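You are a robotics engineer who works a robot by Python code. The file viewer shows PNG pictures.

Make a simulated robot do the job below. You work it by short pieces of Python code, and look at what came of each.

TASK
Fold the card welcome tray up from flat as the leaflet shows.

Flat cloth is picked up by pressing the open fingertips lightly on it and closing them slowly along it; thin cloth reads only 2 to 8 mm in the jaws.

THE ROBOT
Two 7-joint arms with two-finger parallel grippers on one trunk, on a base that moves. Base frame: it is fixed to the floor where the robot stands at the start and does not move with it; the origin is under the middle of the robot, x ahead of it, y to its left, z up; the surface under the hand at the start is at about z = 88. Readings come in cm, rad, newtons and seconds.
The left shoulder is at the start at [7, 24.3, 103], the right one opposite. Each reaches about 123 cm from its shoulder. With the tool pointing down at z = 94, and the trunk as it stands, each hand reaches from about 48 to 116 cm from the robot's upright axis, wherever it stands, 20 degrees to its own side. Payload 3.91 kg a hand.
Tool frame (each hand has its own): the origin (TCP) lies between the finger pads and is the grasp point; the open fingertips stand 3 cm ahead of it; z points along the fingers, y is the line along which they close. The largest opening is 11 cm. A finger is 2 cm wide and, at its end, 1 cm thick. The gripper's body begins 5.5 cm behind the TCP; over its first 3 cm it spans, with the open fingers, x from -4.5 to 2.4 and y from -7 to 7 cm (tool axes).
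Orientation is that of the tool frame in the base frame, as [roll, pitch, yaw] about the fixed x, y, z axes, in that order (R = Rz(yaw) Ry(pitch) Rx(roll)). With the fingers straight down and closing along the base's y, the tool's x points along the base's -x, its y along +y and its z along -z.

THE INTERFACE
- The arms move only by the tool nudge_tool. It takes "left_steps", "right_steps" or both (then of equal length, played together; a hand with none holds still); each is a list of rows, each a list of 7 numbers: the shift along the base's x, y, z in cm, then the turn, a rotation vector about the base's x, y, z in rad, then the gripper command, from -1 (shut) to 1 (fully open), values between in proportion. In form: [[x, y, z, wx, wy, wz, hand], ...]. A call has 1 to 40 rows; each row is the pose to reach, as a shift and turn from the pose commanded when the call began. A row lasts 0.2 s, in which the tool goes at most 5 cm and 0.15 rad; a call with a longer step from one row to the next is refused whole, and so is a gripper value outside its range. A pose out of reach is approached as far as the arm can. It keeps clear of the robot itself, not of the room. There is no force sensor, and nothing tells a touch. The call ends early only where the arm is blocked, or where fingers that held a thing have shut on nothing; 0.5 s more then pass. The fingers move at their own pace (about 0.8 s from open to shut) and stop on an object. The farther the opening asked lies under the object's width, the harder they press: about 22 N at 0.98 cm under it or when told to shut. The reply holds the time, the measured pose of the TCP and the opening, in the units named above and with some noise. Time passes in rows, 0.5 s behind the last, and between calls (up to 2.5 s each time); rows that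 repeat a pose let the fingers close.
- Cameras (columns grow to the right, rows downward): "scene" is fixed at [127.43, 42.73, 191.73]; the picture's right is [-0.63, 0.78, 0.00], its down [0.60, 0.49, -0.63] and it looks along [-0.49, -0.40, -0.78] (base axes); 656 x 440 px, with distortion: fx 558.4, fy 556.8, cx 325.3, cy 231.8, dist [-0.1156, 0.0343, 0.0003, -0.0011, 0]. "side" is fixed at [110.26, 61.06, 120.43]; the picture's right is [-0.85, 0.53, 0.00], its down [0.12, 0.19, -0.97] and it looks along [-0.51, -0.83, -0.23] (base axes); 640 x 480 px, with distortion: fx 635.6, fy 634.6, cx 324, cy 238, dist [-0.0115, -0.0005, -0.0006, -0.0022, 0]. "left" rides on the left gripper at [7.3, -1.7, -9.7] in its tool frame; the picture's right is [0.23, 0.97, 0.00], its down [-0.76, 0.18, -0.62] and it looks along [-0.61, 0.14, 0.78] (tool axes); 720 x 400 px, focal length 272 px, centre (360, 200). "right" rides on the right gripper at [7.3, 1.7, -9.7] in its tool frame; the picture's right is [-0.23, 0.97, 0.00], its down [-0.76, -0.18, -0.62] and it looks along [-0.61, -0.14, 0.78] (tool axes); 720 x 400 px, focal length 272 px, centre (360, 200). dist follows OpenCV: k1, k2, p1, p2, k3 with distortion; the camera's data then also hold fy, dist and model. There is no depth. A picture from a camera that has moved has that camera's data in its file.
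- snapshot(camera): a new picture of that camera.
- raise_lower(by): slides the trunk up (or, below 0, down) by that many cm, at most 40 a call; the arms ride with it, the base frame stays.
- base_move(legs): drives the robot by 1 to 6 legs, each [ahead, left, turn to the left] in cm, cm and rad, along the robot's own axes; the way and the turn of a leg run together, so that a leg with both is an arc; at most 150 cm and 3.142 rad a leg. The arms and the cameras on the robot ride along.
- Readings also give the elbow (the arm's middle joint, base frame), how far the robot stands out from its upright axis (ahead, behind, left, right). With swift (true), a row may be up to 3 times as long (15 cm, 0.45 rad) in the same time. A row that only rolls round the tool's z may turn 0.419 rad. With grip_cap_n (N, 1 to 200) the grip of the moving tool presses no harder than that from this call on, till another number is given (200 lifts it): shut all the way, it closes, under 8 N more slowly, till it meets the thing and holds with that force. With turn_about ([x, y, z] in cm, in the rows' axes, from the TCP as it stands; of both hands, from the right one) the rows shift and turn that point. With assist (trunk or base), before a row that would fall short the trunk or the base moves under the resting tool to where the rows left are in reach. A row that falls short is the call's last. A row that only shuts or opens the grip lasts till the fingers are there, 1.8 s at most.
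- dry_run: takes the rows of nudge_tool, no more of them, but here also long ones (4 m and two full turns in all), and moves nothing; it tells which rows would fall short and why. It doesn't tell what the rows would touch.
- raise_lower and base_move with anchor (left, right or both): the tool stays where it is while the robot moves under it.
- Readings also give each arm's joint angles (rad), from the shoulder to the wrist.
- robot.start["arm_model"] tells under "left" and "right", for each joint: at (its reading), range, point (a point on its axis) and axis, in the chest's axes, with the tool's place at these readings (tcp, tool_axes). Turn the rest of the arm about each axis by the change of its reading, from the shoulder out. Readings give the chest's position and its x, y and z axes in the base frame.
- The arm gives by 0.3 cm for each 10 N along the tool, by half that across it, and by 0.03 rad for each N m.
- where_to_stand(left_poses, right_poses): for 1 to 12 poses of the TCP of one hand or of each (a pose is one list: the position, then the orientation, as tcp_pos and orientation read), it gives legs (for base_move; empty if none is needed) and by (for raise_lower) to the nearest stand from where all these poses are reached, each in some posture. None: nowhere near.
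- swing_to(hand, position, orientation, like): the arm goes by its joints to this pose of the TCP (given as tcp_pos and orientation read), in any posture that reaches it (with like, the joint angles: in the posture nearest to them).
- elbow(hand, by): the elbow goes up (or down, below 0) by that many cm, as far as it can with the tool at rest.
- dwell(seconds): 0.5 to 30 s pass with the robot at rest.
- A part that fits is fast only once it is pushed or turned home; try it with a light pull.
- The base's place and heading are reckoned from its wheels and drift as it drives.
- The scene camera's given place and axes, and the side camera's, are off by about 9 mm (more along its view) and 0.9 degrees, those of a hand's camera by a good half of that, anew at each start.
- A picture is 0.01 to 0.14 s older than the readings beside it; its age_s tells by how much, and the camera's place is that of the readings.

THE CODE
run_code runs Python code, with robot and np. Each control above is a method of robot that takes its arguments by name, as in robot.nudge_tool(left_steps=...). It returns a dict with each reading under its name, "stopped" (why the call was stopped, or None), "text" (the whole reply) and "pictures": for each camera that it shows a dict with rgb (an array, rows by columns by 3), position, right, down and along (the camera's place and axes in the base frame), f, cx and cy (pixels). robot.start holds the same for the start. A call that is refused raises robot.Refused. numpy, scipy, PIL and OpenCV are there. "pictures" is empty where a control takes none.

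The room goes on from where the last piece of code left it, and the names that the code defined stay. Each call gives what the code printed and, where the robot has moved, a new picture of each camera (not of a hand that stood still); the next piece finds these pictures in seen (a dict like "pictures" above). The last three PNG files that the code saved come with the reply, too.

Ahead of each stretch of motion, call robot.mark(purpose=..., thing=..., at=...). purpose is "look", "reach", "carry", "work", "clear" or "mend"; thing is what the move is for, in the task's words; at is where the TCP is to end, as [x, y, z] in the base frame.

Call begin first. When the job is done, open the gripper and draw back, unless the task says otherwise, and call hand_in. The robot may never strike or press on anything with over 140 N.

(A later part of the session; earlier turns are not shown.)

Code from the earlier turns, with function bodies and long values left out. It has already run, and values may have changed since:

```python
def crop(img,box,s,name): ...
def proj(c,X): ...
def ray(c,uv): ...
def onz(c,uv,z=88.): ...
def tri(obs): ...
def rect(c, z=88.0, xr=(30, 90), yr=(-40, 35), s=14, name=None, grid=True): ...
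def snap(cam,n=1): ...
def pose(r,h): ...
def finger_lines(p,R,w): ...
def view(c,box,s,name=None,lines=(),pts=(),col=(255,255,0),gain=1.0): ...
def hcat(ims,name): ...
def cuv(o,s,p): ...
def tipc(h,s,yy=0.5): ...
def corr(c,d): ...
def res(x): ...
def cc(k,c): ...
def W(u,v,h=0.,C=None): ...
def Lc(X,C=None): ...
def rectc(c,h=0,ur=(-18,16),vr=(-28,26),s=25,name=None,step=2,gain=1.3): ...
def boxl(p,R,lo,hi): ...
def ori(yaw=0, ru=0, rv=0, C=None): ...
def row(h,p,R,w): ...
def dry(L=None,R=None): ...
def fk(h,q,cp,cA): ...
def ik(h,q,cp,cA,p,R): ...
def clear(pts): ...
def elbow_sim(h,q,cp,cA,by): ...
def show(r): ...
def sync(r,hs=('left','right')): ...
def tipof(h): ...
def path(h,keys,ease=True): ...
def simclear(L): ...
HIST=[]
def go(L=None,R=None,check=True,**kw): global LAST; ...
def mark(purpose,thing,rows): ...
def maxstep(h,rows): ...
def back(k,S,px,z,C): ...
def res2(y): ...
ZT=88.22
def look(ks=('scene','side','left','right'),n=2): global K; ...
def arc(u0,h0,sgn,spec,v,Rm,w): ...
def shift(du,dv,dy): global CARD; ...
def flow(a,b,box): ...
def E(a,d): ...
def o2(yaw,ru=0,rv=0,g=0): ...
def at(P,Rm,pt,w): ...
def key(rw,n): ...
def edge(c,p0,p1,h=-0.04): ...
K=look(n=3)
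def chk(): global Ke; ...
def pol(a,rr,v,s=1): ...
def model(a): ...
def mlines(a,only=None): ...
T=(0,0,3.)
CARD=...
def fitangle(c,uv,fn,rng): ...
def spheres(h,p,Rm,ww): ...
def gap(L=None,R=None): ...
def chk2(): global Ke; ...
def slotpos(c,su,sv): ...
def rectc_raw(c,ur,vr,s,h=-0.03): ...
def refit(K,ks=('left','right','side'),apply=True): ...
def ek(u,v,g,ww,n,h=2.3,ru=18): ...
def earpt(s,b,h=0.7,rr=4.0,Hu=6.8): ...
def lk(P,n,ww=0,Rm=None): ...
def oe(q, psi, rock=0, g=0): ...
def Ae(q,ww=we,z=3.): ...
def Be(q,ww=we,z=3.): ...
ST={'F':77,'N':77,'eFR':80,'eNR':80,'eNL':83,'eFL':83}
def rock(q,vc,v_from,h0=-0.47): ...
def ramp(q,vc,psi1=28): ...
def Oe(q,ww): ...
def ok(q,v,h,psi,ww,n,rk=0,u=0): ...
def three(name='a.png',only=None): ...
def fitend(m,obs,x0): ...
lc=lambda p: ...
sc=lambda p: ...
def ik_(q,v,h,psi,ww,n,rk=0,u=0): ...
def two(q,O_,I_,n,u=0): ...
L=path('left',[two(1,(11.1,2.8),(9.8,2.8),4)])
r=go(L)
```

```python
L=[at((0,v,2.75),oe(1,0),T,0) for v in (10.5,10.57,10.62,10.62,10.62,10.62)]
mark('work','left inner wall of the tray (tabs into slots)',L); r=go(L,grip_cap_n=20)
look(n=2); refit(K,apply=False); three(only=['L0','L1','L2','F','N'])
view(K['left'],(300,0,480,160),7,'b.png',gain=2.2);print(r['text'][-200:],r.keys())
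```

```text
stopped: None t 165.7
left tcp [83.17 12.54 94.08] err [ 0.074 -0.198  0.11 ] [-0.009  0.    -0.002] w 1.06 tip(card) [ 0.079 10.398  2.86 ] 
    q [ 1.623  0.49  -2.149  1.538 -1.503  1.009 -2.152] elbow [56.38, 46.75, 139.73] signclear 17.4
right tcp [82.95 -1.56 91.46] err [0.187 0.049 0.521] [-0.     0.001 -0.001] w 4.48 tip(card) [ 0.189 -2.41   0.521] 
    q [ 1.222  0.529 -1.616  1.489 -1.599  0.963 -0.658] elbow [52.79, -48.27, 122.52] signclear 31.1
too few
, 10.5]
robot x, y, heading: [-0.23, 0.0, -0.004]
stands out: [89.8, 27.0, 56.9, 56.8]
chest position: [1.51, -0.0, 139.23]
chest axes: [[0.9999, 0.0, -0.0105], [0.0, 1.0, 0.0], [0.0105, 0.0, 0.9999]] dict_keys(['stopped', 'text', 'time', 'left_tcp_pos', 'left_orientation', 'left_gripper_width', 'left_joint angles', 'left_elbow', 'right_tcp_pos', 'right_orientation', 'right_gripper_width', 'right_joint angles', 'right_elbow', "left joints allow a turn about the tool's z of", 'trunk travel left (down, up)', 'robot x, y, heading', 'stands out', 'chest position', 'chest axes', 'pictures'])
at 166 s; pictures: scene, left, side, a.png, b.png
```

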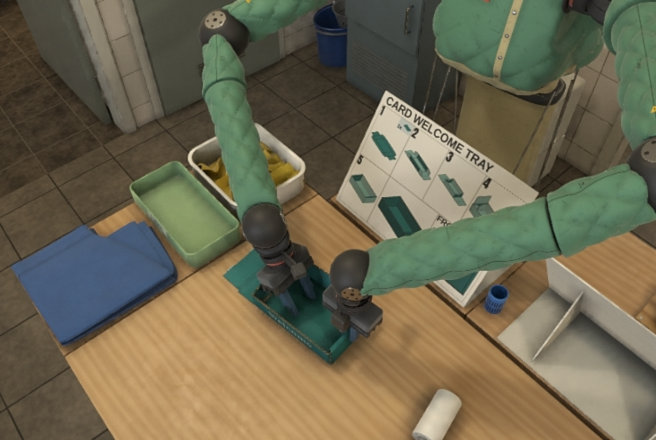

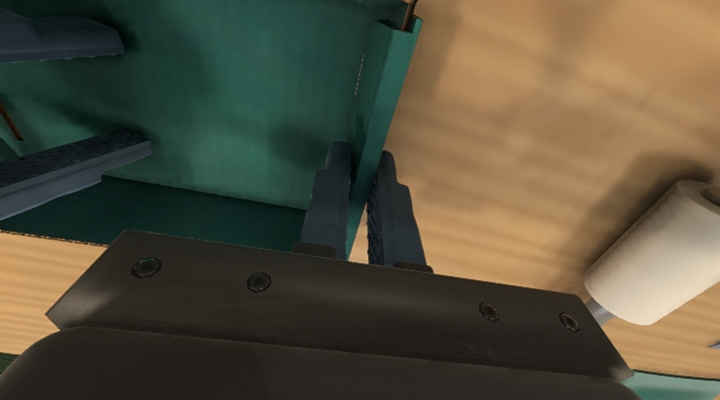

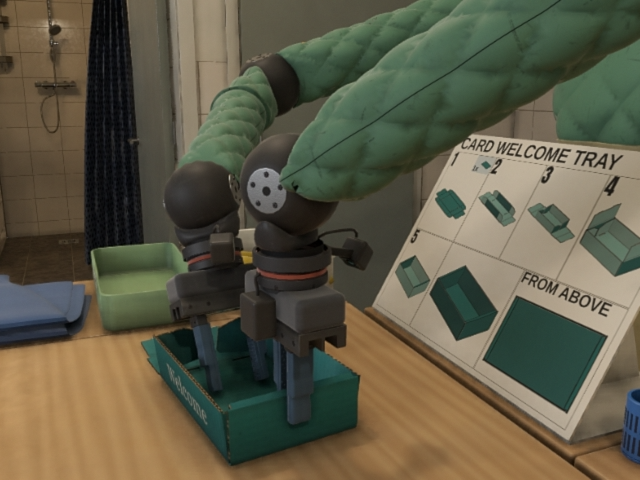

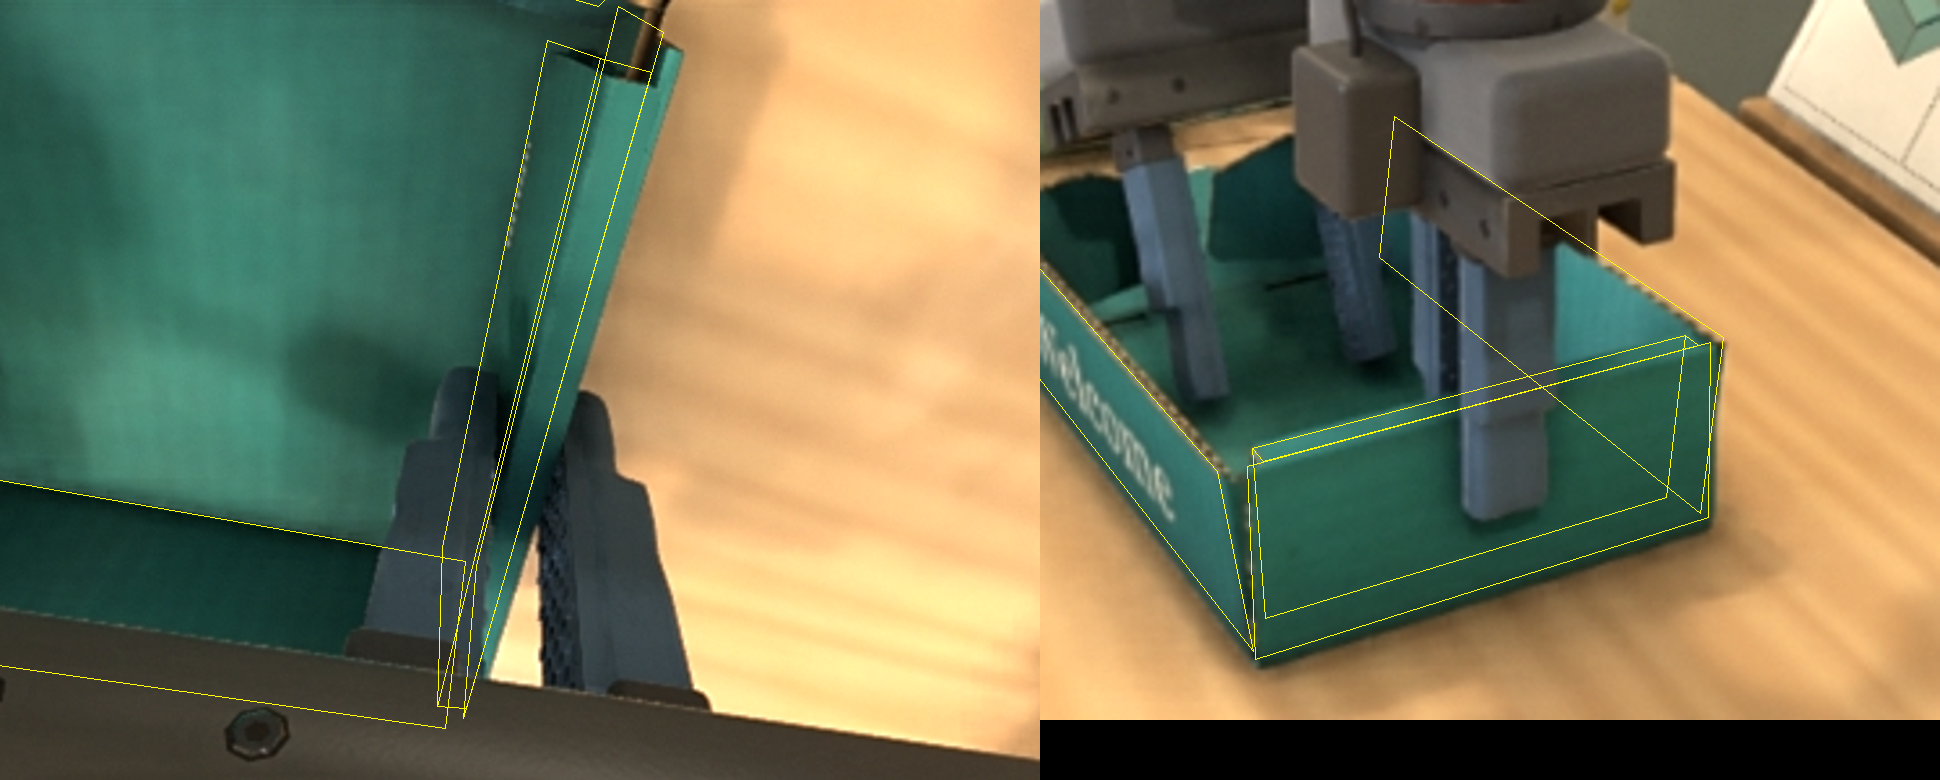

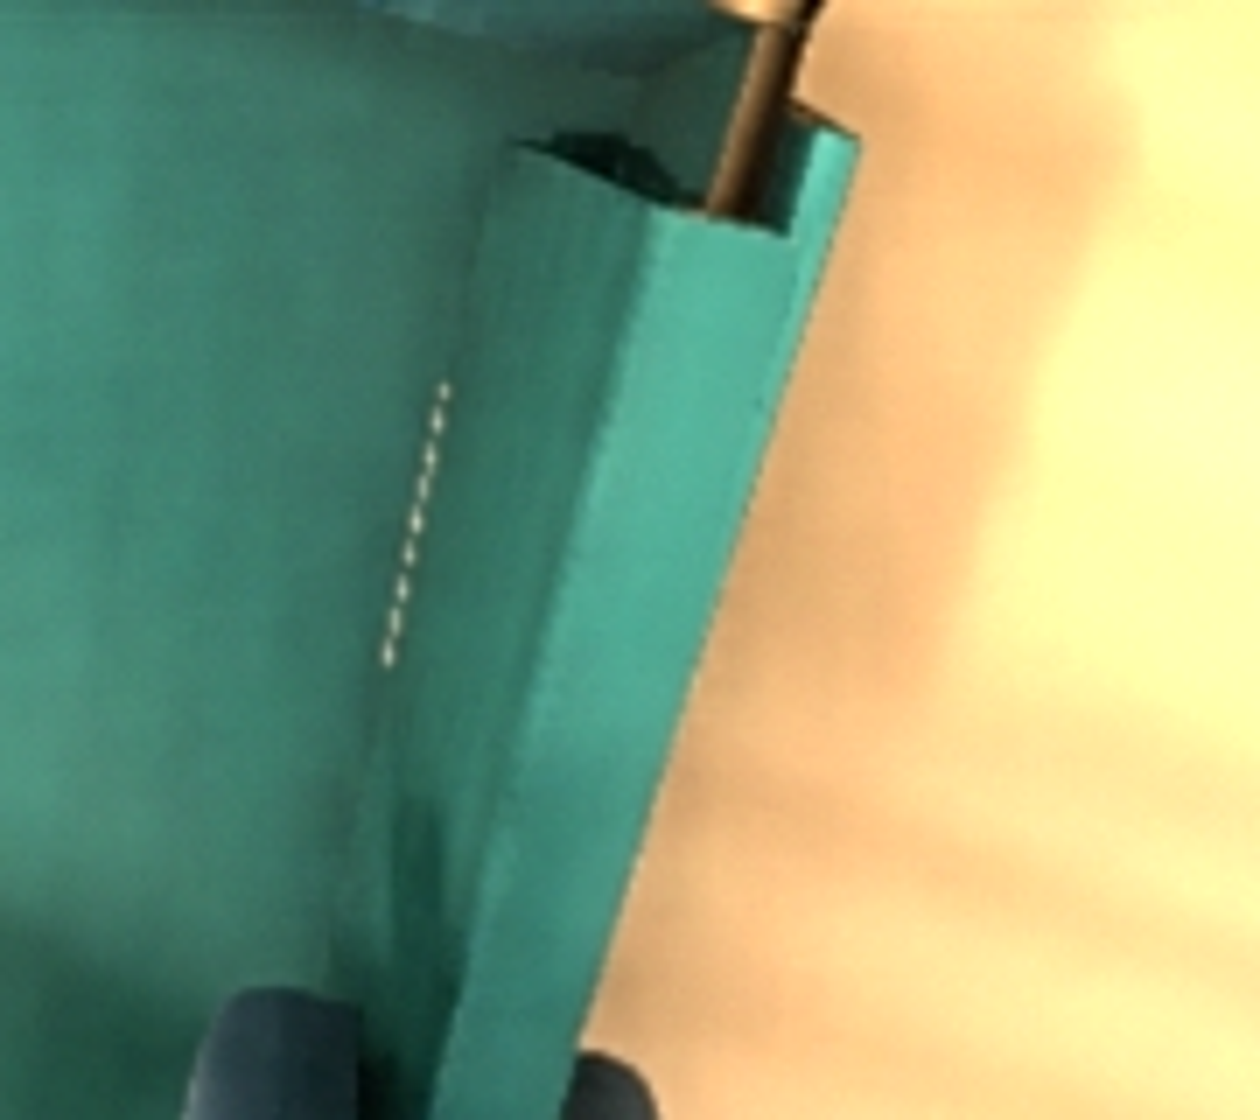

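```python
def onh(c,uv,h): return Lc(onz(c,uv,ZT+h))
def onu(c,uv,u):
    o=Lc(c['position']); d=Lc(c['position']+ray(c,uv))-o; return o+d*(u-o[0])/d[0]
f=lambda p:cuv((300,0),7,p)
print(onh(K['left'],f((445,383)),0.12),onh(K['left'],f((388,667)),0.12))
print('iw corner',onu(K['left'],f((512,142)),-6.03),'C',onu(K['left'],f((655,205)),-6.35),'B',onu(K['left'],f((860,145)),-6.75),onu(K['left'],f((815,128)),-6.75),'rim',onu(K['left'],f((790,238)),-6.35))
print(Lc(K['left']['position']))
hcat([rectc(K['left'],ur=(-2,9),vr=(-14,-6),s=60,step=1,gain=2.5),view(K['side'],(215,390,275,480),9,lines=mlines(ST,['L0','floor']),gain=2),view(K['side'],(325,360,375,440),9,lines=mlines(ST,['L0','floor']),gain=2)],'a.png'); print(r['text'])
```

```text
[-4.374  9.768  0.12 ] [-2.358  9.789  0.12 ]
iw corner [-6.03   9.771  2.15 ] C [-6.35  10.092  6.936] B [-6.75  10.523  8.12 ] [-6.75  10.412  7.896] rim [-6.35  10.635  6.804]
[-7.093  9.117 15.168]
time: 165.7
left_tcp_pos: [83.17, 12.54, 94.08]
left_orientation: [-3.133, 0.0, 3.116]
left_gripper_width: 1.06
left_joint angles: [1.623, 0.49, -2.149, 1.538, -1.503, 1.009, -2.152]
left_elbow: [56.38, 46.75, 139.73]
right_tcp_pos: [82.95, -1.56, 91.46]
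right_orientation: [-3.141, -0.436, 1.548]
right_gripper_width: 4.48
right_joint angles: [1.222, 0.529, -1.616, 1.489, -1.599, 0.963, -0.658]
right_elbow: [52.79, -48.27, 122.52]
left joints allow a turn about the tool's z of: [0.698, -5.236]
trunk travel left (down, up): [-83.5, 10.5]
robot x, y, heading: [-0.23, 0.0, -0.004]
stands out: [89.8, 27.0, 56.9, 56.8]
chest position: [1.51, -0.0, 139.23]
chest axes: [[0.9999, 0.0, -0.0105], [0.0, 1.0, 0.0], [0.0105, 0.0, 0.9999]]
at 166 s; pictures: a.png
```

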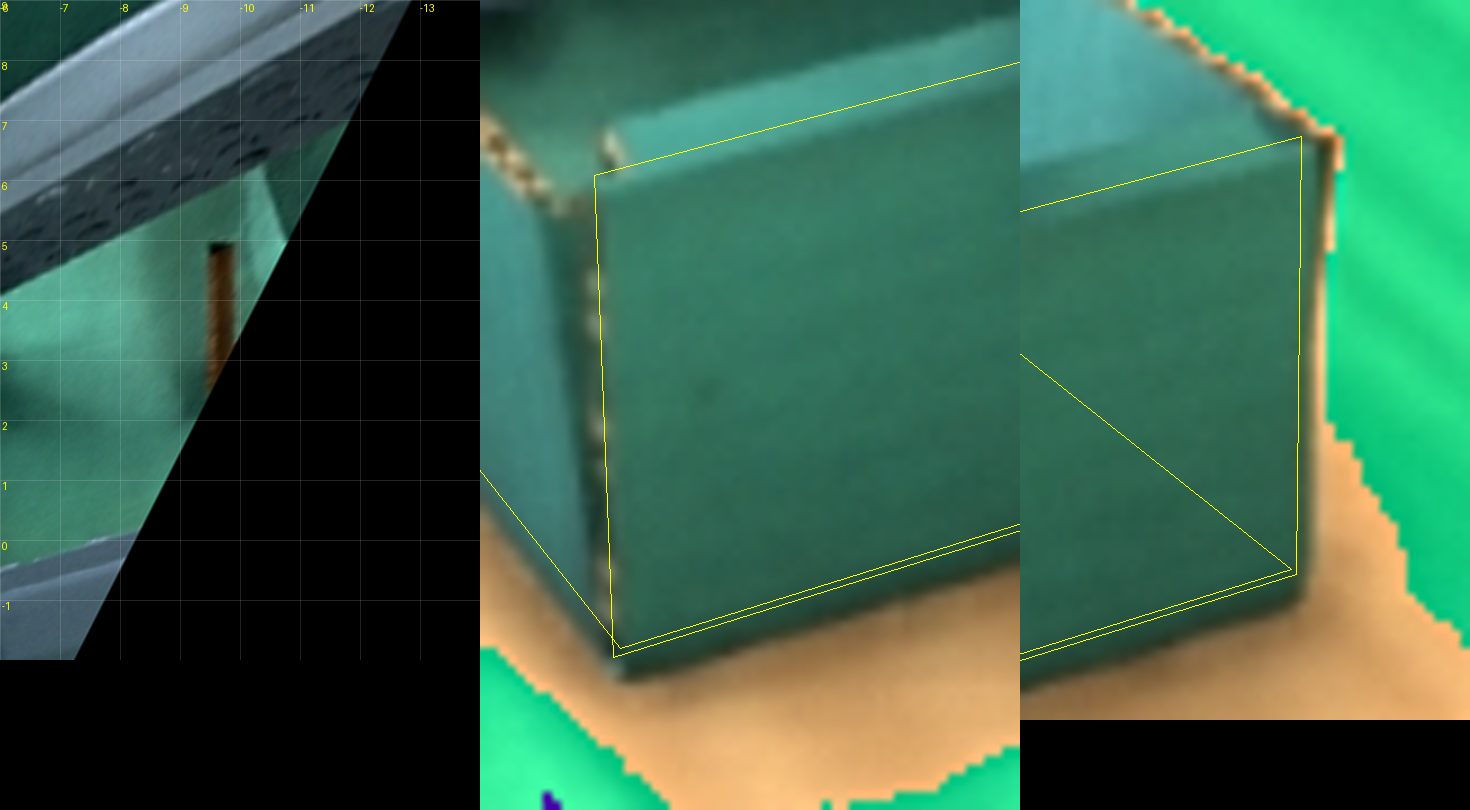

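```python
shift(0,0.25,0)
L=[at((0,v,h),oe(1,0),T,ww) for v,h,ww in [(10.35,2.85,1.5),(10.45,2.95,1.5),(10.58,3.05,1.5),(10.62,3.1,0),(10.62,3.1,0),(10.6,3.05,0),(10.6,3.0,0),(10.6,2.95,0)]]
mark('work','left inner wall of the tray (tabs into slots)',L); r=go(L)
look(n=2); three(only=['L0','L1','L2','F','N'])
view(K['left'],(300,0,480,160),7,'b.png',gain=2.2,lines=mlines(ST,['sL-1']));print(r.keys())
```

```text
stopped: None t 167.8
left tcp [83.08 12.74 94.22] err [-0.021 -0.228  0.05 ] [ 0.004 -0.    -0.003] w 0.83 tip(card) [-0.016 10.382  3.   ] 
    q [ 1.628  0.49  -2.15   1.541 -1.504  1.018 -2.15 ] elbow [55.96, 46.76, 139.95] signclear 17.6
right tcp [82.94 -1.54 91.46] err [0.177 0.069 0.521] [-0.     0.001 -0.001] w 4.48 tip(card) [ 0.178 -2.641  0.521] 
    q [ 1.222  0.529 -1.614  1.489 -1.599  0.962 -0.66 ] elbow [52.66, -48.07, 122.33] signclear 31.1
dict_keys(['stopped', 'text', 'time', 'left_tcp_pos', 'left_orientation', 'left_gripper_width', 'left_joint angles', 'left_elbow', 'right_tcp_pos', 'right_orientation', 'right_gripper_width', 'right_joint angles', 'right_elbow', "left joints allow a turn about the tool's z of", 'trunk travel left (down, up)', 'robot x, y, heading', 'stands out', 'chest position', 'chest axes', 'pictures'])
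at 168 s; pictures: scene, side, a.png, b.png
```

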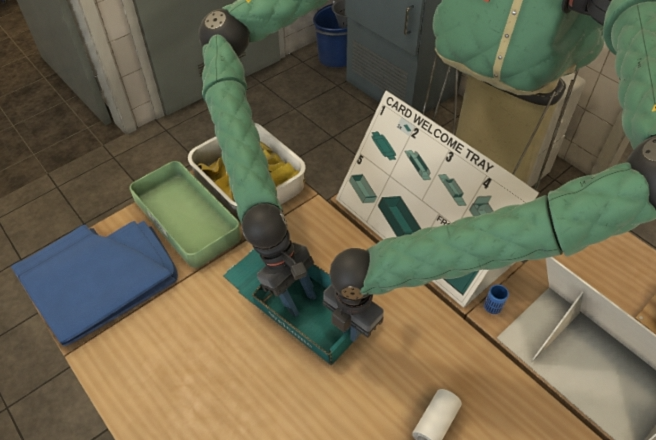

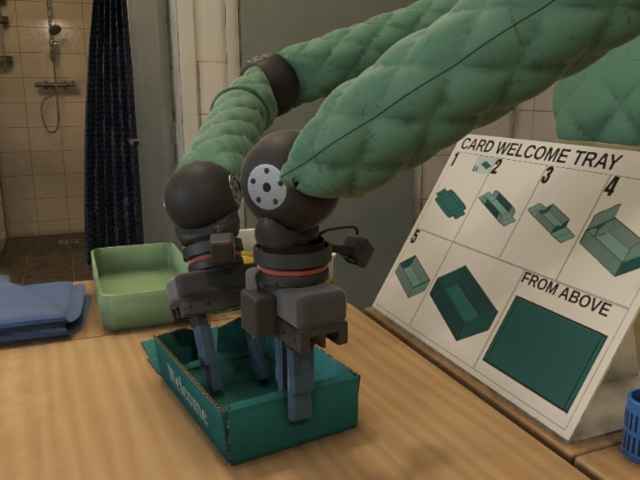

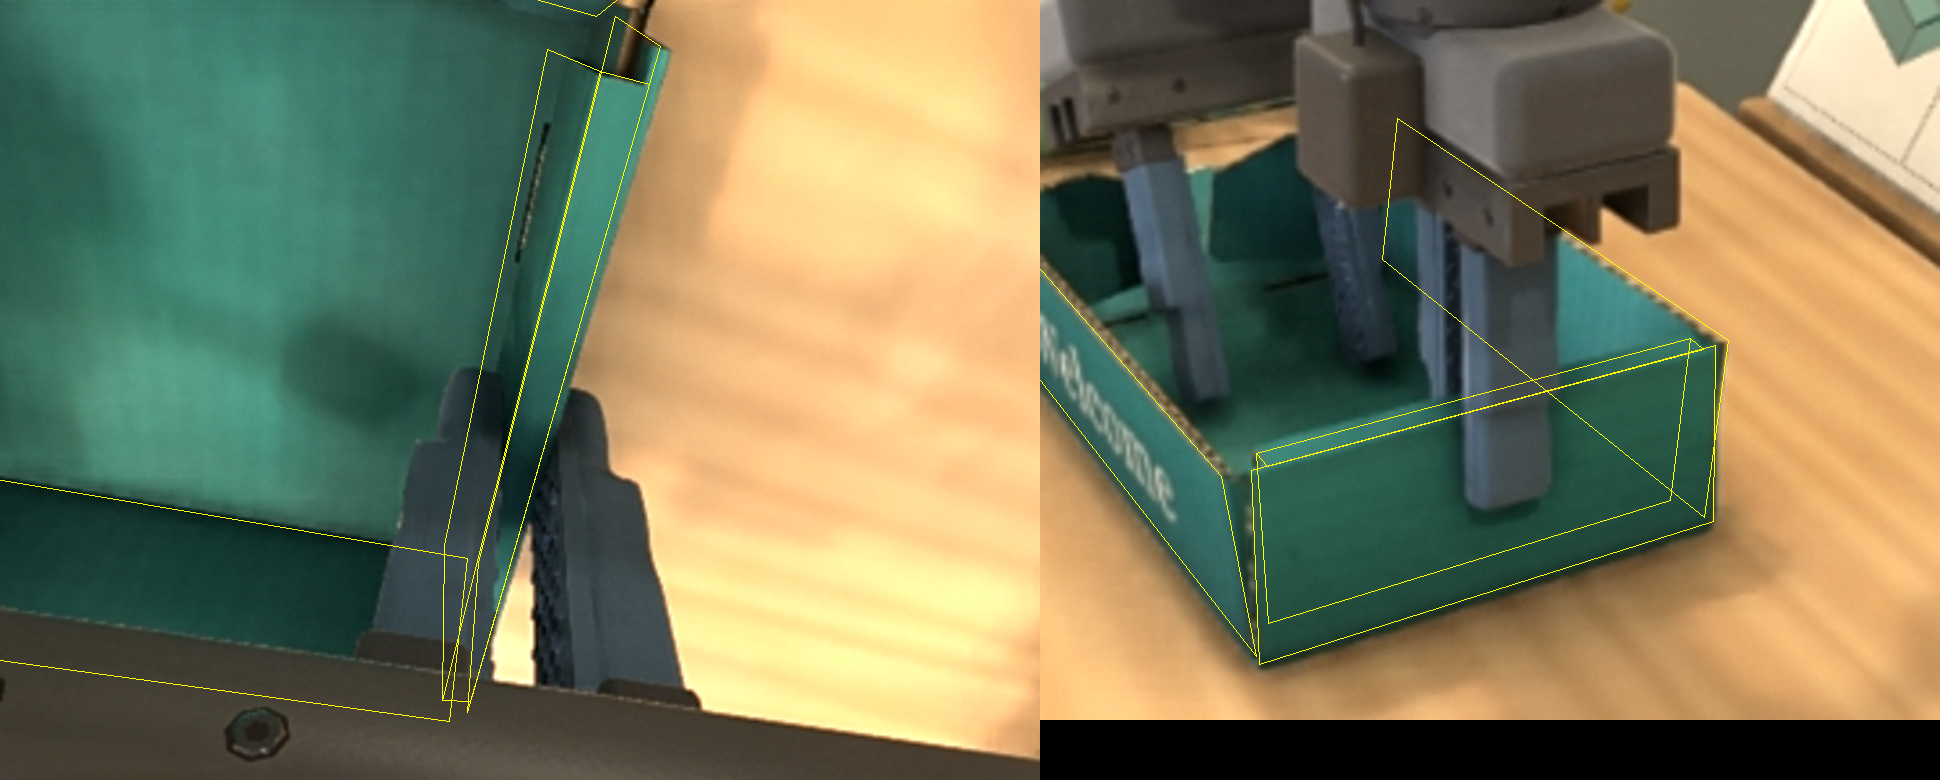

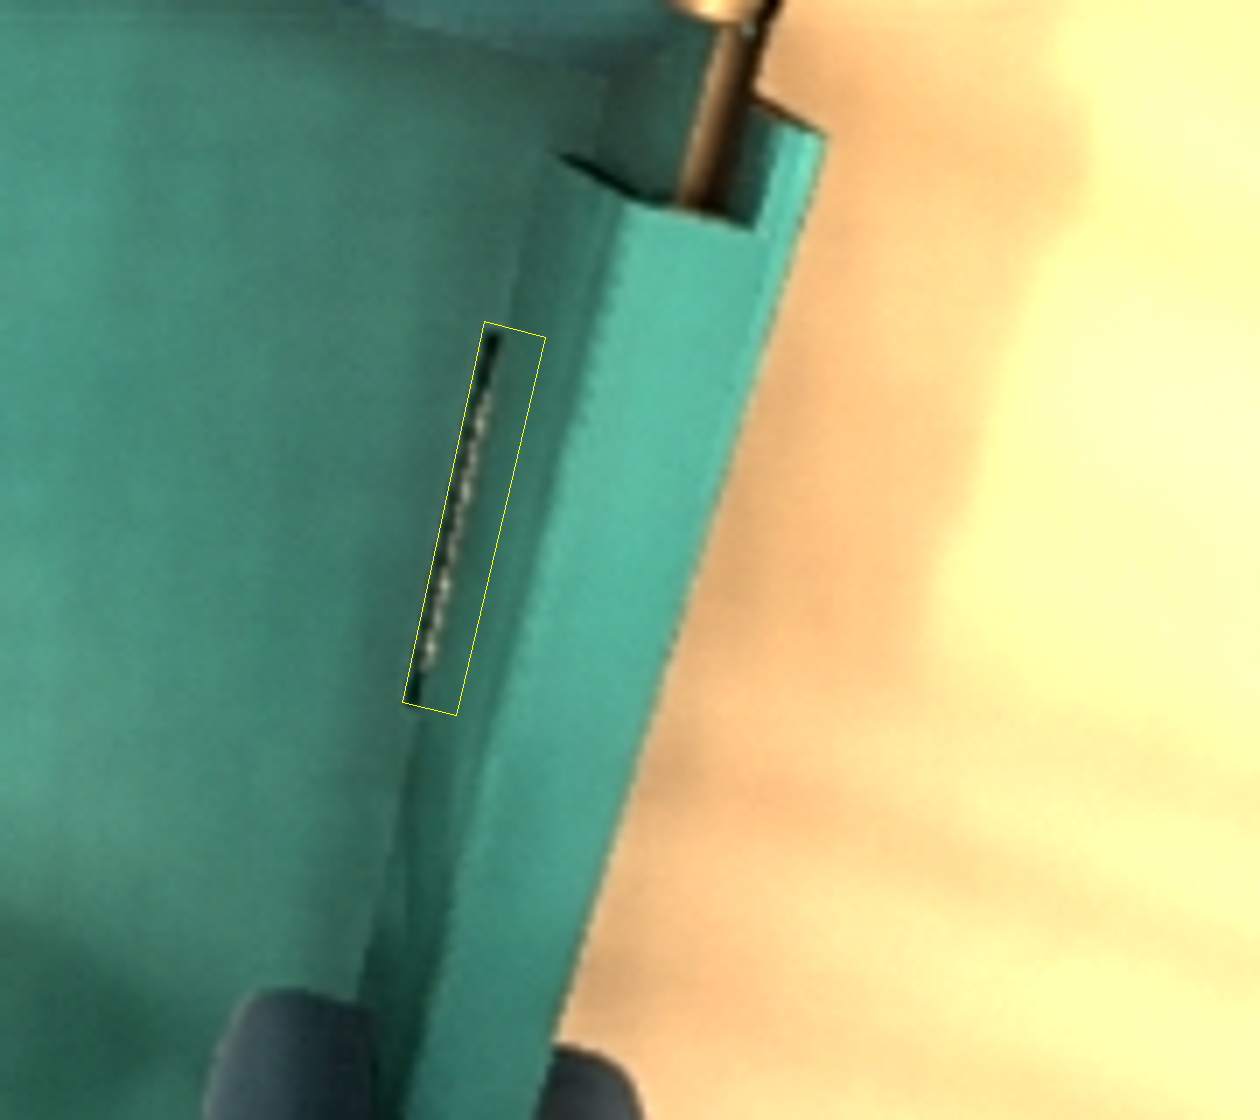

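```python
look(n=3)
hcat([view(K['scene'],(0,0,656,440),1.5,gain=1.0),view(K['side'],(0,0,640,480),1.4,gain=1.3)],'a.png')
hcat([view(K['left'],(0,0,720,400),1.4,gain=1.5),view(K['right'],(0,0,720,400),1.4,gain=1.5)],'b.png')
three('c.png',only=[])
```

```text
at 168 s; pictures: a.png, c.png
```

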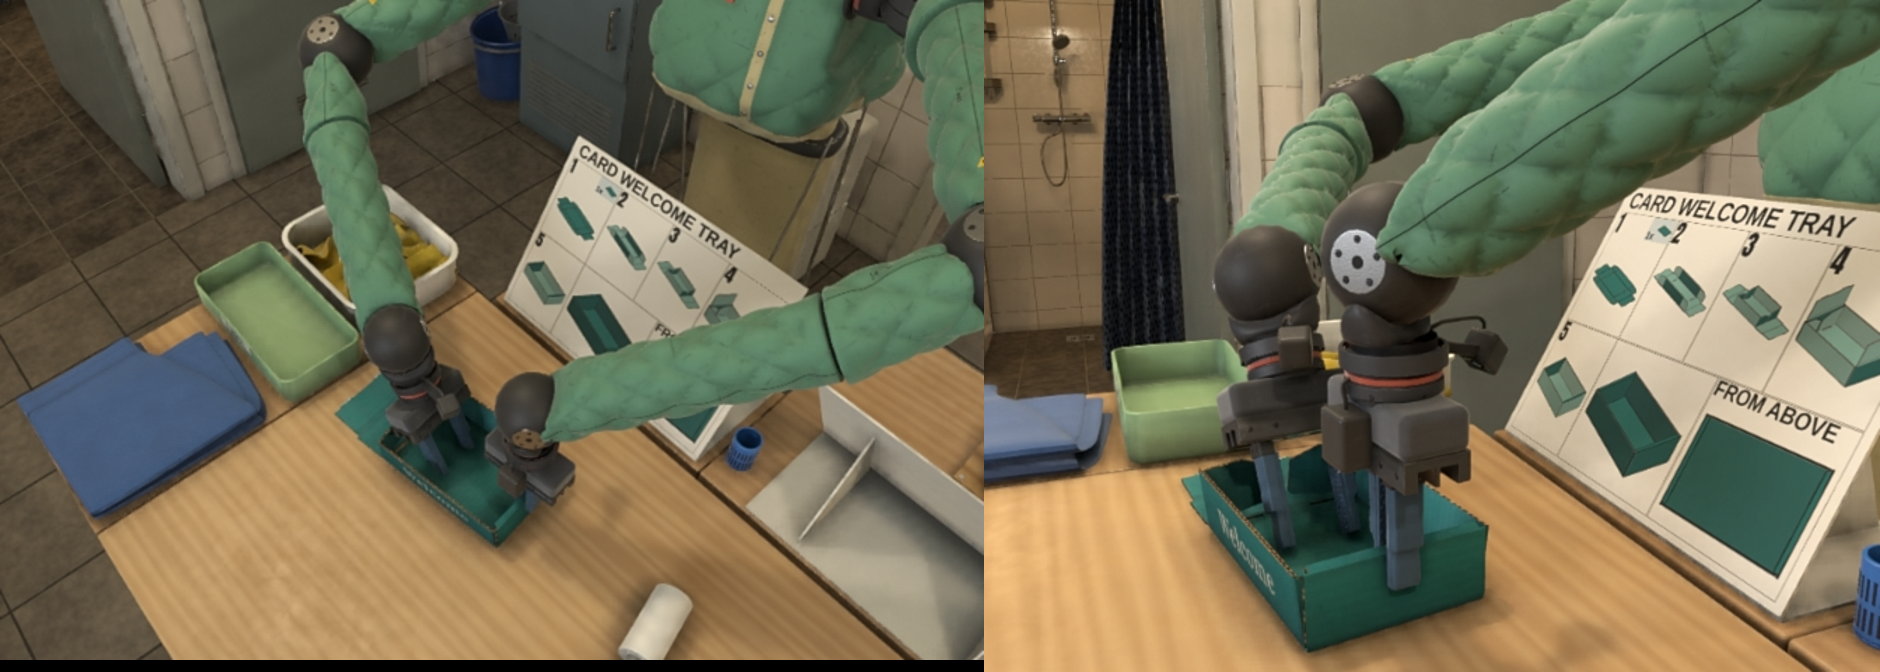

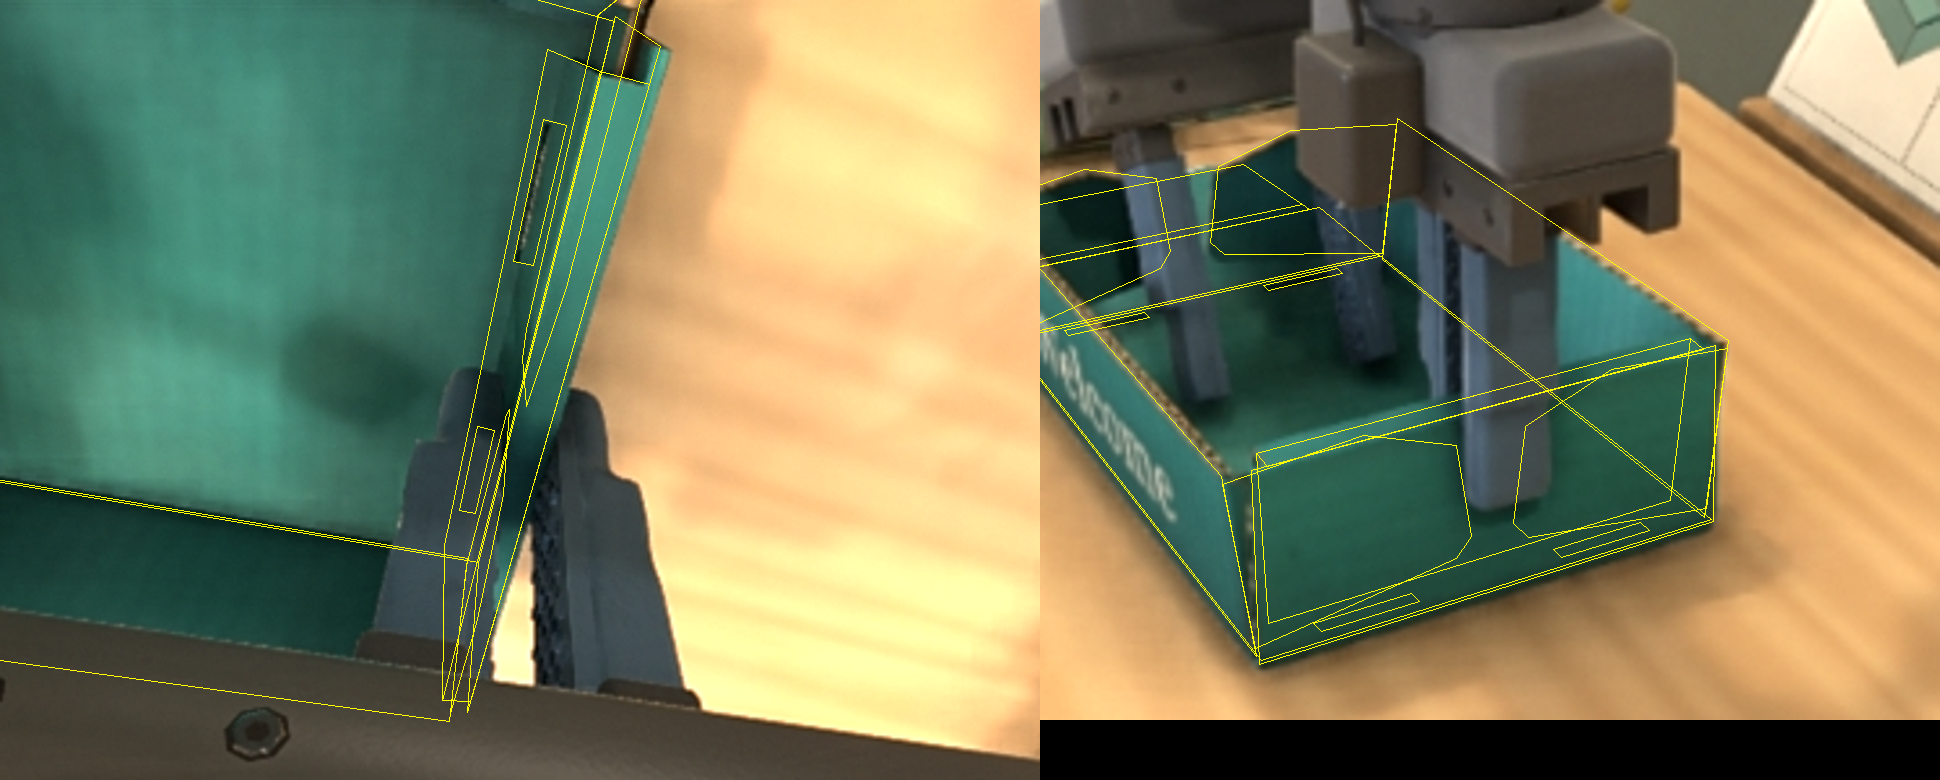

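```python
view(K['right'],(0,0,720,400),2.4,'a.png',gain=1.5)
view(K['left'],(0,0,720,400),2.4,'b.png',gain=1.5)
hcat([view(K['left'],(320,0,440,150),7,gain=2.2),view(K['side'],(200,340,380,480),5,gain=1.6)],'c.png')
print(K['right']['position'],K['right']['along'])
print(robot.start['text'][:3000])
for r in HIST[-4:]: print(r['text'][:200].replace('\n',' | '))
```

```text
[ 84.582   1.117 103.614] [-0.142 -0.214 -0.966]
time: 0.0
left_tcp_pos: [61.12, 19.39, 117.72]
left_orientation: [3.141, -0.002, -3.14]
left_gripper_width: 11.01
left_joint angles: [1.834, 0.817, -1.178, 1.983, -1.145, 2.011, -1.843]
left_elbow: [45.0, 61.23, 114.5]
right_tcp_pos: [79.03, -29.45, 120.83]
right_orientation: [-3.141, 0.0, -3.141]
right_gripper_width: 10.99
right_joint angles: [1.934, 0.784, -1.381, 1.529, -1.316, 2.014, -2.314]
right_elbow: [44.7, -60.21, 118.18]
trunk travel left (down, up): [-47.5, 46.5]
robot x, y, heading: [-0.23, 0.0, -0.004]
stands out: [85.7, 27.0, 70.4, 69.0]
chest position: [1.06, 0.05, 103.02]
chest axes: [[1.0, 0.0, -0.0096], [0.0, 1.0, 0.0003], [0.0096, -0.0003, 1.0]]
time: 160.2 | left_tcp_pos: [83.21, 12.27, 93.72] | left_orientation: [-3.129, 0.004, 3.116] | left_gripper_width: 1.79 | left_joint angles: [1.62, 0.487, -2.15, 1.534, -1.503, 1.0, -2.15] | left_elbow: [56.21,
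time: 164.1 | left_tcp_pos: [83.08, 12.43, 93.91] | left_orientation: [-3.137, -0.003, 3.116] | left_gripper_width: 1.5 | left_joint angles: [1.623, 0.487, -2.15, 1.536, -1.501, 1.011, -2.15] | left_elbow: [56.
time: 165.7 | left_tcp_pos: [83.17, 12.54, 94.08] | left_orientation: [-3.133, 0.0, 3.116] | left_gripper_width: 1.06 | left_joint angles: [1.623, 0.49, -2.149, 1.538, -1.503, 1.009, -2.152] | left_elbow: [56.3
time: 167.8 | left_tcp_pos: [83.08, 12.74, 94.22] | left_orientation: [3.138, 0.0, 3.115] | left_gripper_width: 0.83 | left_joint angles: [1.628, 0.49, -2.15, 1.541, -1.504, 1.018, -2.15] | left_elbow: [55.96,
at 168 s; pictures: a.png, b.png, c.png
```

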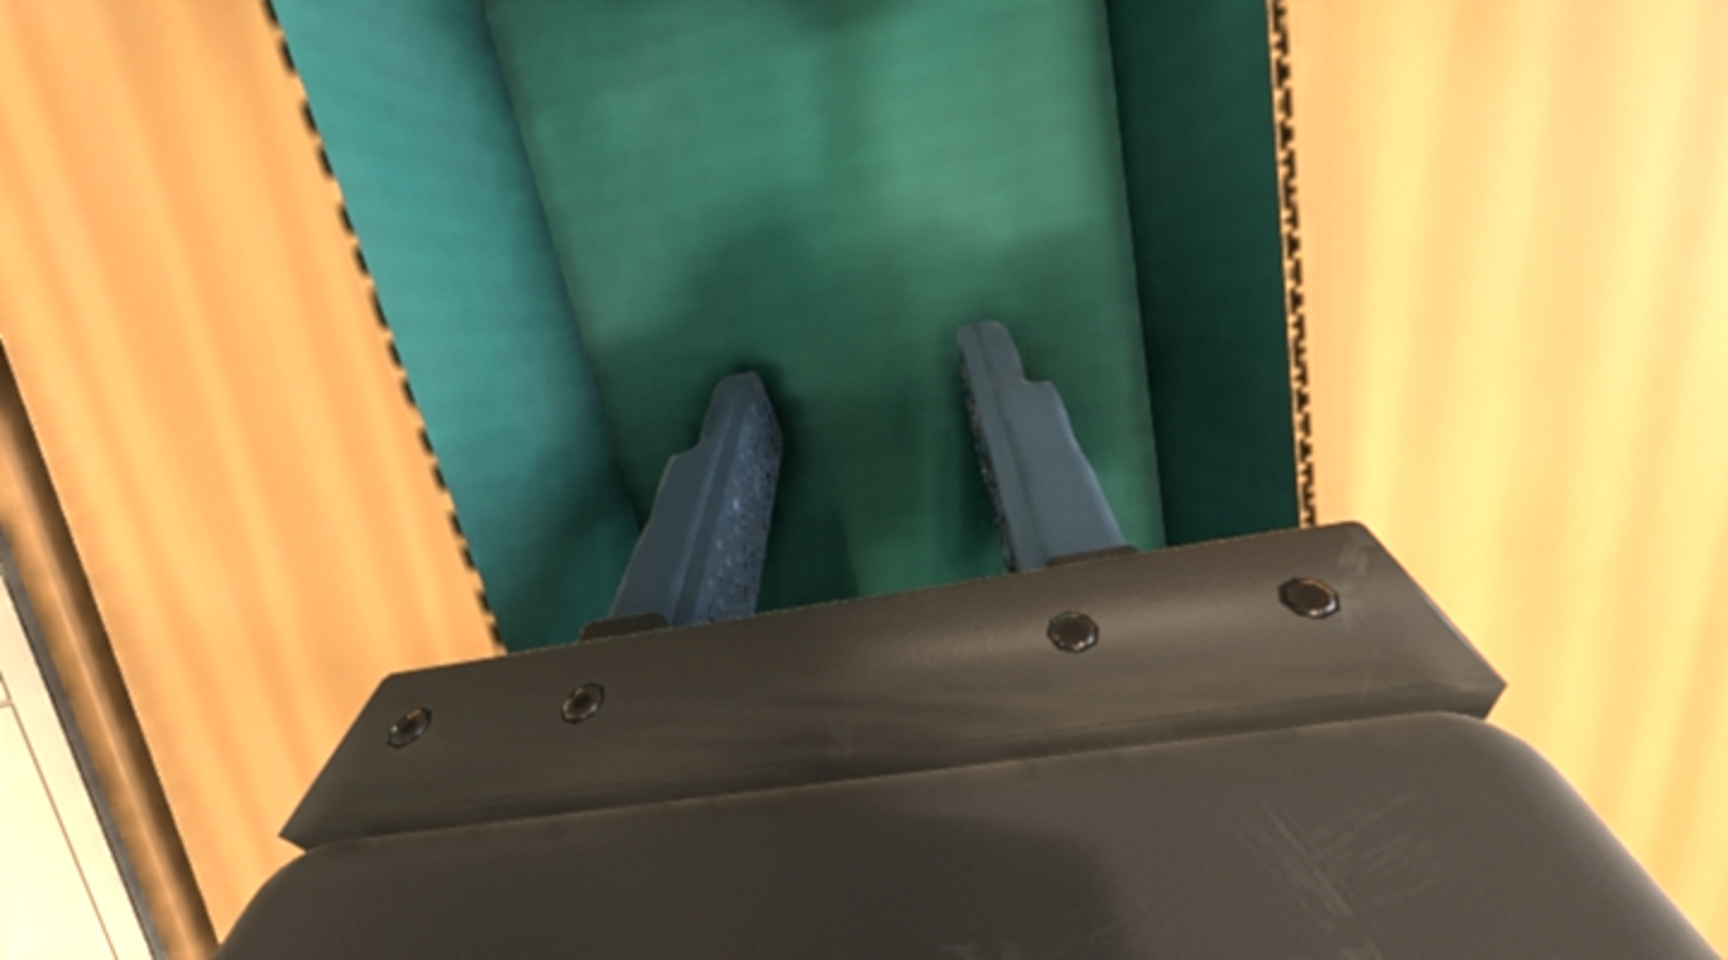

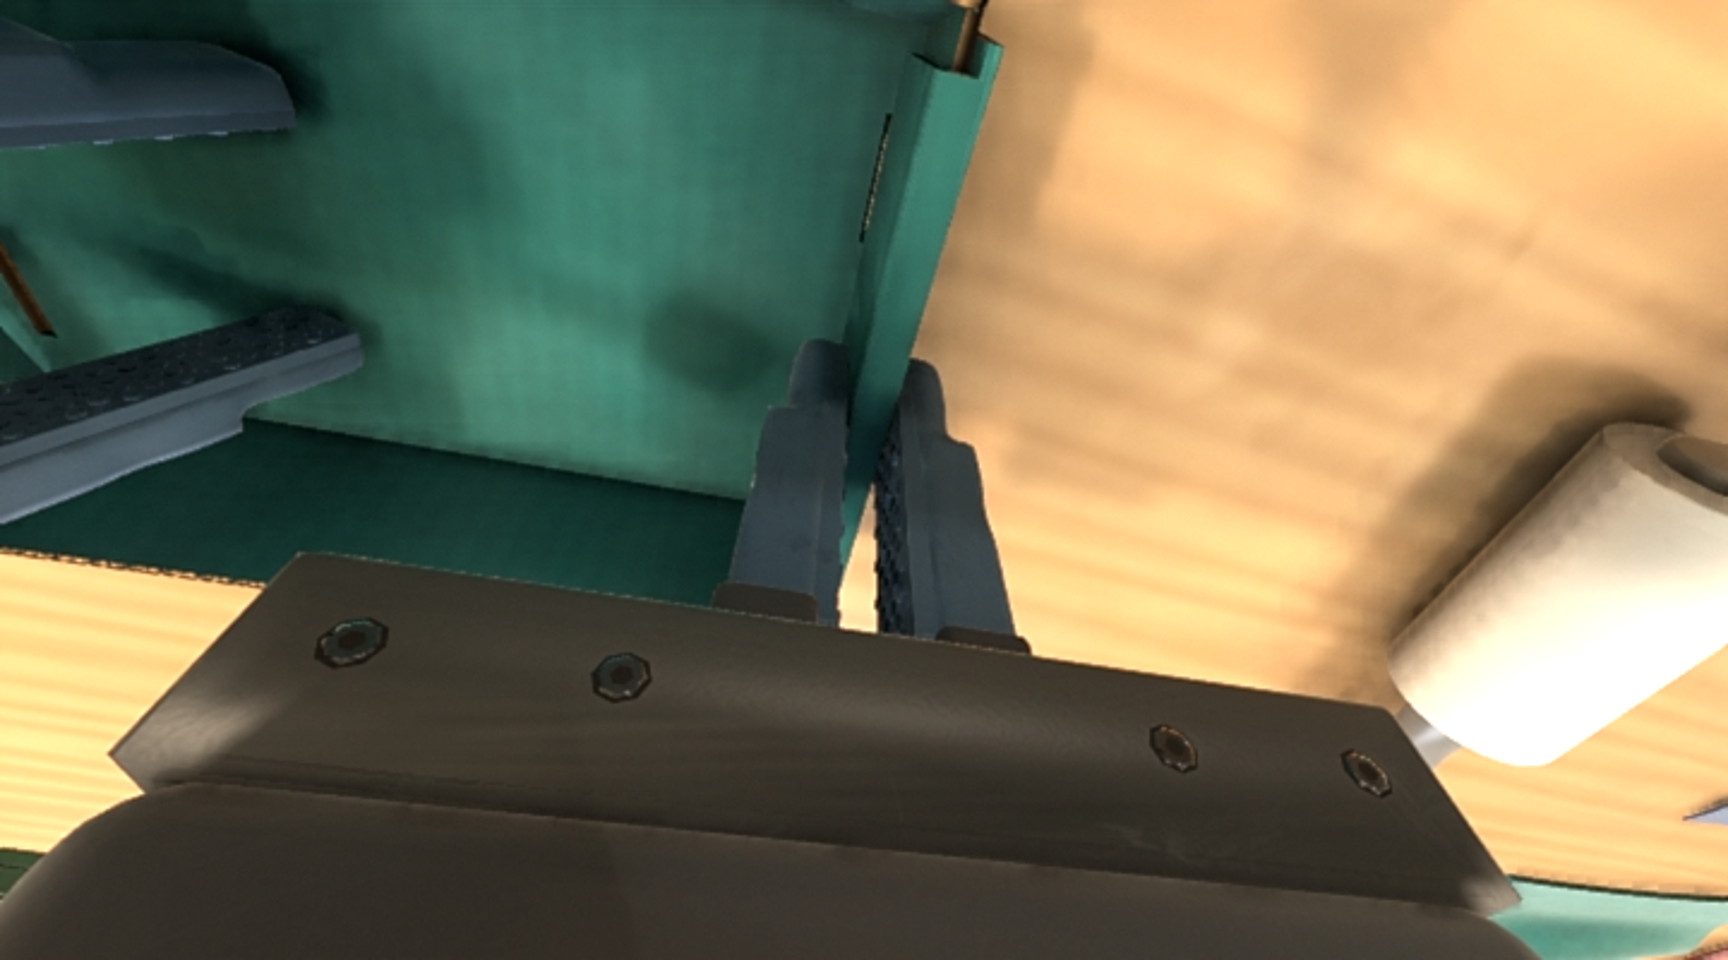

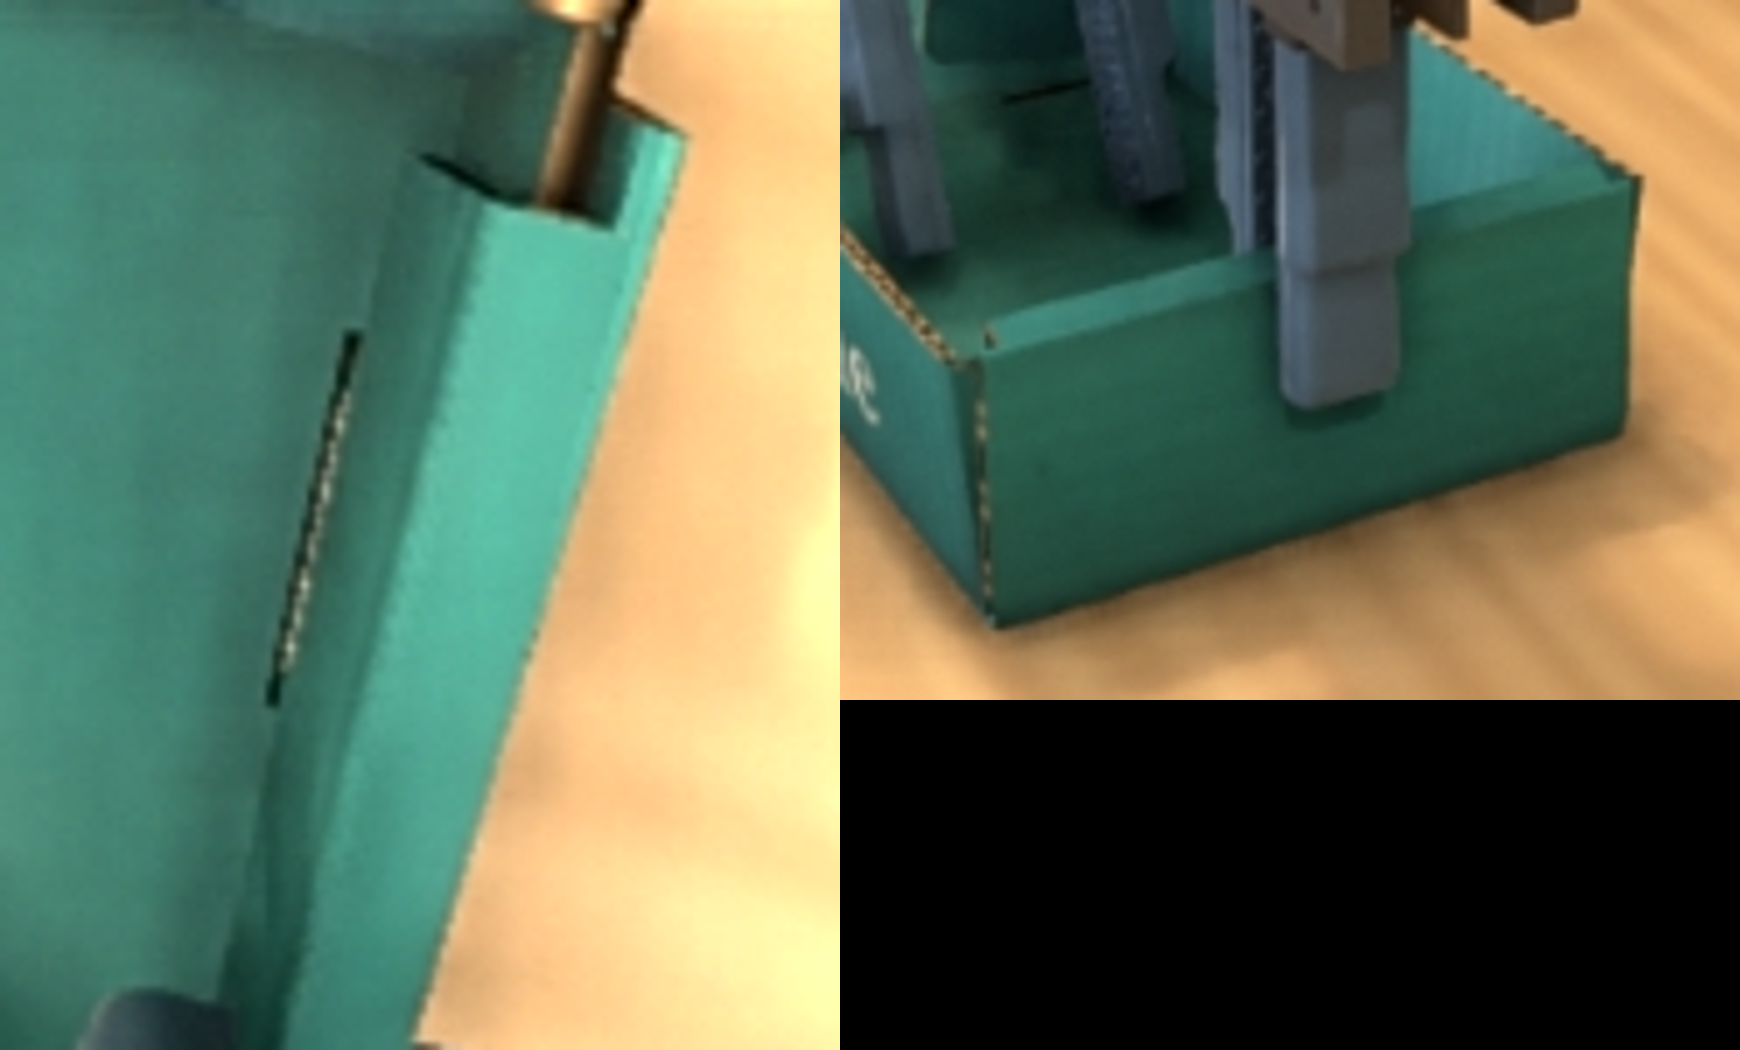

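```python
print([r['time'] for r in HIST if 'click' in r['text'].lower() or 'hear' in r['text'].lower()], set(k for r in HIST for k in r))
for uv in [(360,338),(352,350),(300,388),(288,390)]: print('green',onz(K['scene'],np.array(uv)/1.5,94))
for uv in [(457,245),(452,262),(420,288)]: print('white',onz(K['scene'],np.array(uv)/1.5,95))
C0=CARD.copy()
def bodypts(p,Rm,w):
    P=[(x,y,z) for x in(-4.5,2.4) for y in(-7,7) for z in(-5.5,-8.5)]+[(x,s*(w/2+1.8),z) for x in(-1,1) for s in(1,-1) for z in(-5.5,-3,0.5)]
    return np.array([p+Rm@np.array(a) for a in P])
for dv in (5,7,8.5):
    CARD=C0.copy(); shift(0,dv,0)
    rows=rock(-1,21.3,22.3)+ramp(-1,21.3)
    P=np.vstack([bodypts(*r) for r in rows])
    d=np.hypot(np.maximum(P[:,1]+21.5,0),np.maximum(P[:,2]-94.5,0)); print(dv,d.min(),P[d.argmin()])
CARD=C0.copy()
for r in HIST[-16:]:
    p,R,w=pose(r,'left'); O=Lc(p+R@np.array(Oe(1,w))); I=Lc(p+R@np.array(Oe(-1,w))); print(r['time'],'O',O,'I',I,'w',w)
```

```text
[] {'trunk travel left (down, up)', 'left_orientation', 'stopped', 'left_elbow', "right joints allow a turn about the tool's z of", "left joints allow a turn about the tool's z of", 'chest position', 'left_tcp_pos', 'right_tcp_pos', 'right_elbow', 'text', 'pictures', 'right_orientation', 'chest axes', 'left_gripper_width', 'right_joint angles', 'time', 'right_gripper_width', 'left_joint angles', 'stands out', 'robot x, y, heading'}
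green [ 78.405 -22.982  94.   ]
green [ 80.842 -22.26   94.   ]
green [ 90.706 -23.121  94.   ]
green [ 92.074 -24.221  94.   ]
white [ 54.517 -23.981  95.   ]
white [ 58.027 -22.033  95.   ]
white [ 65.583 -22.187  95.   ]
5 0.5469164276521192 [ 81.933 -21.014  94.75 ]
7 2.49823589708113 [ 81.98  -19.014  94.75 ]
8.5 3.8251348993412946 [ 89.38  -18.068  96.188]
112.8 O [-0.239 12.068 -0.007] I [-0.656  1.096 -0.013] w 10.98
118.3 O [-0.249 12.058 -0.007] I [-0.645  1.085 -0.013] w 10.98
120.9 O [-0.25  12.068 -0.007] I [-0.645  1.095 -0.013] w 10.98
128.6 O [-3.674  7.686  0.8  ] I [-3.674  7.686  0.8  ] w 0.0
135.9 O [3.47  7.595 0.65 ] I [3.47  7.595 0.65 ] w 0.0
138.8 O [-0.166 22.673 -0.186] I [ 0.191 15.657  0.05 ] w 7.03
140.4 O [ 0.068 21.927  0.154] I [-0.3   14.894  1.132] w 7.11
142.9 O [-0.155 19.714  3.081] I [-0.453 13.443  6.42 ] w 7.11
147.8 O [ 0.068 11.149  5.267] I [0.064 4.498 7.752] w 7.1
152.1 O [-0.032 13.64   4.218] I [-0.05   9.032  6.775] w 5.27
155.4 O [ 0.067 10.759  4.001] I [0.065 7.087 6.442] w 4.41
158.2 O [ 0.099 10.775  3.195] I [0.096 8.215 3.185] w 2.56
160.2 O [ 0.139 10.762  2.489] I [0.135 8.972 2.512] w 1.79
164.1 O [-0.016 10.798  2.687] I [-0.019  9.298  2.693] w 1.5
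165.7 O [ 0.08  10.678  2.856] I [0.078 9.618 2.865] w 1.06
167.8 O [-0.014 10.797  3.002] I [-0.017  9.967  2.999] w 0.83
at 168 s; pictures: none, as the robot has not moved
```

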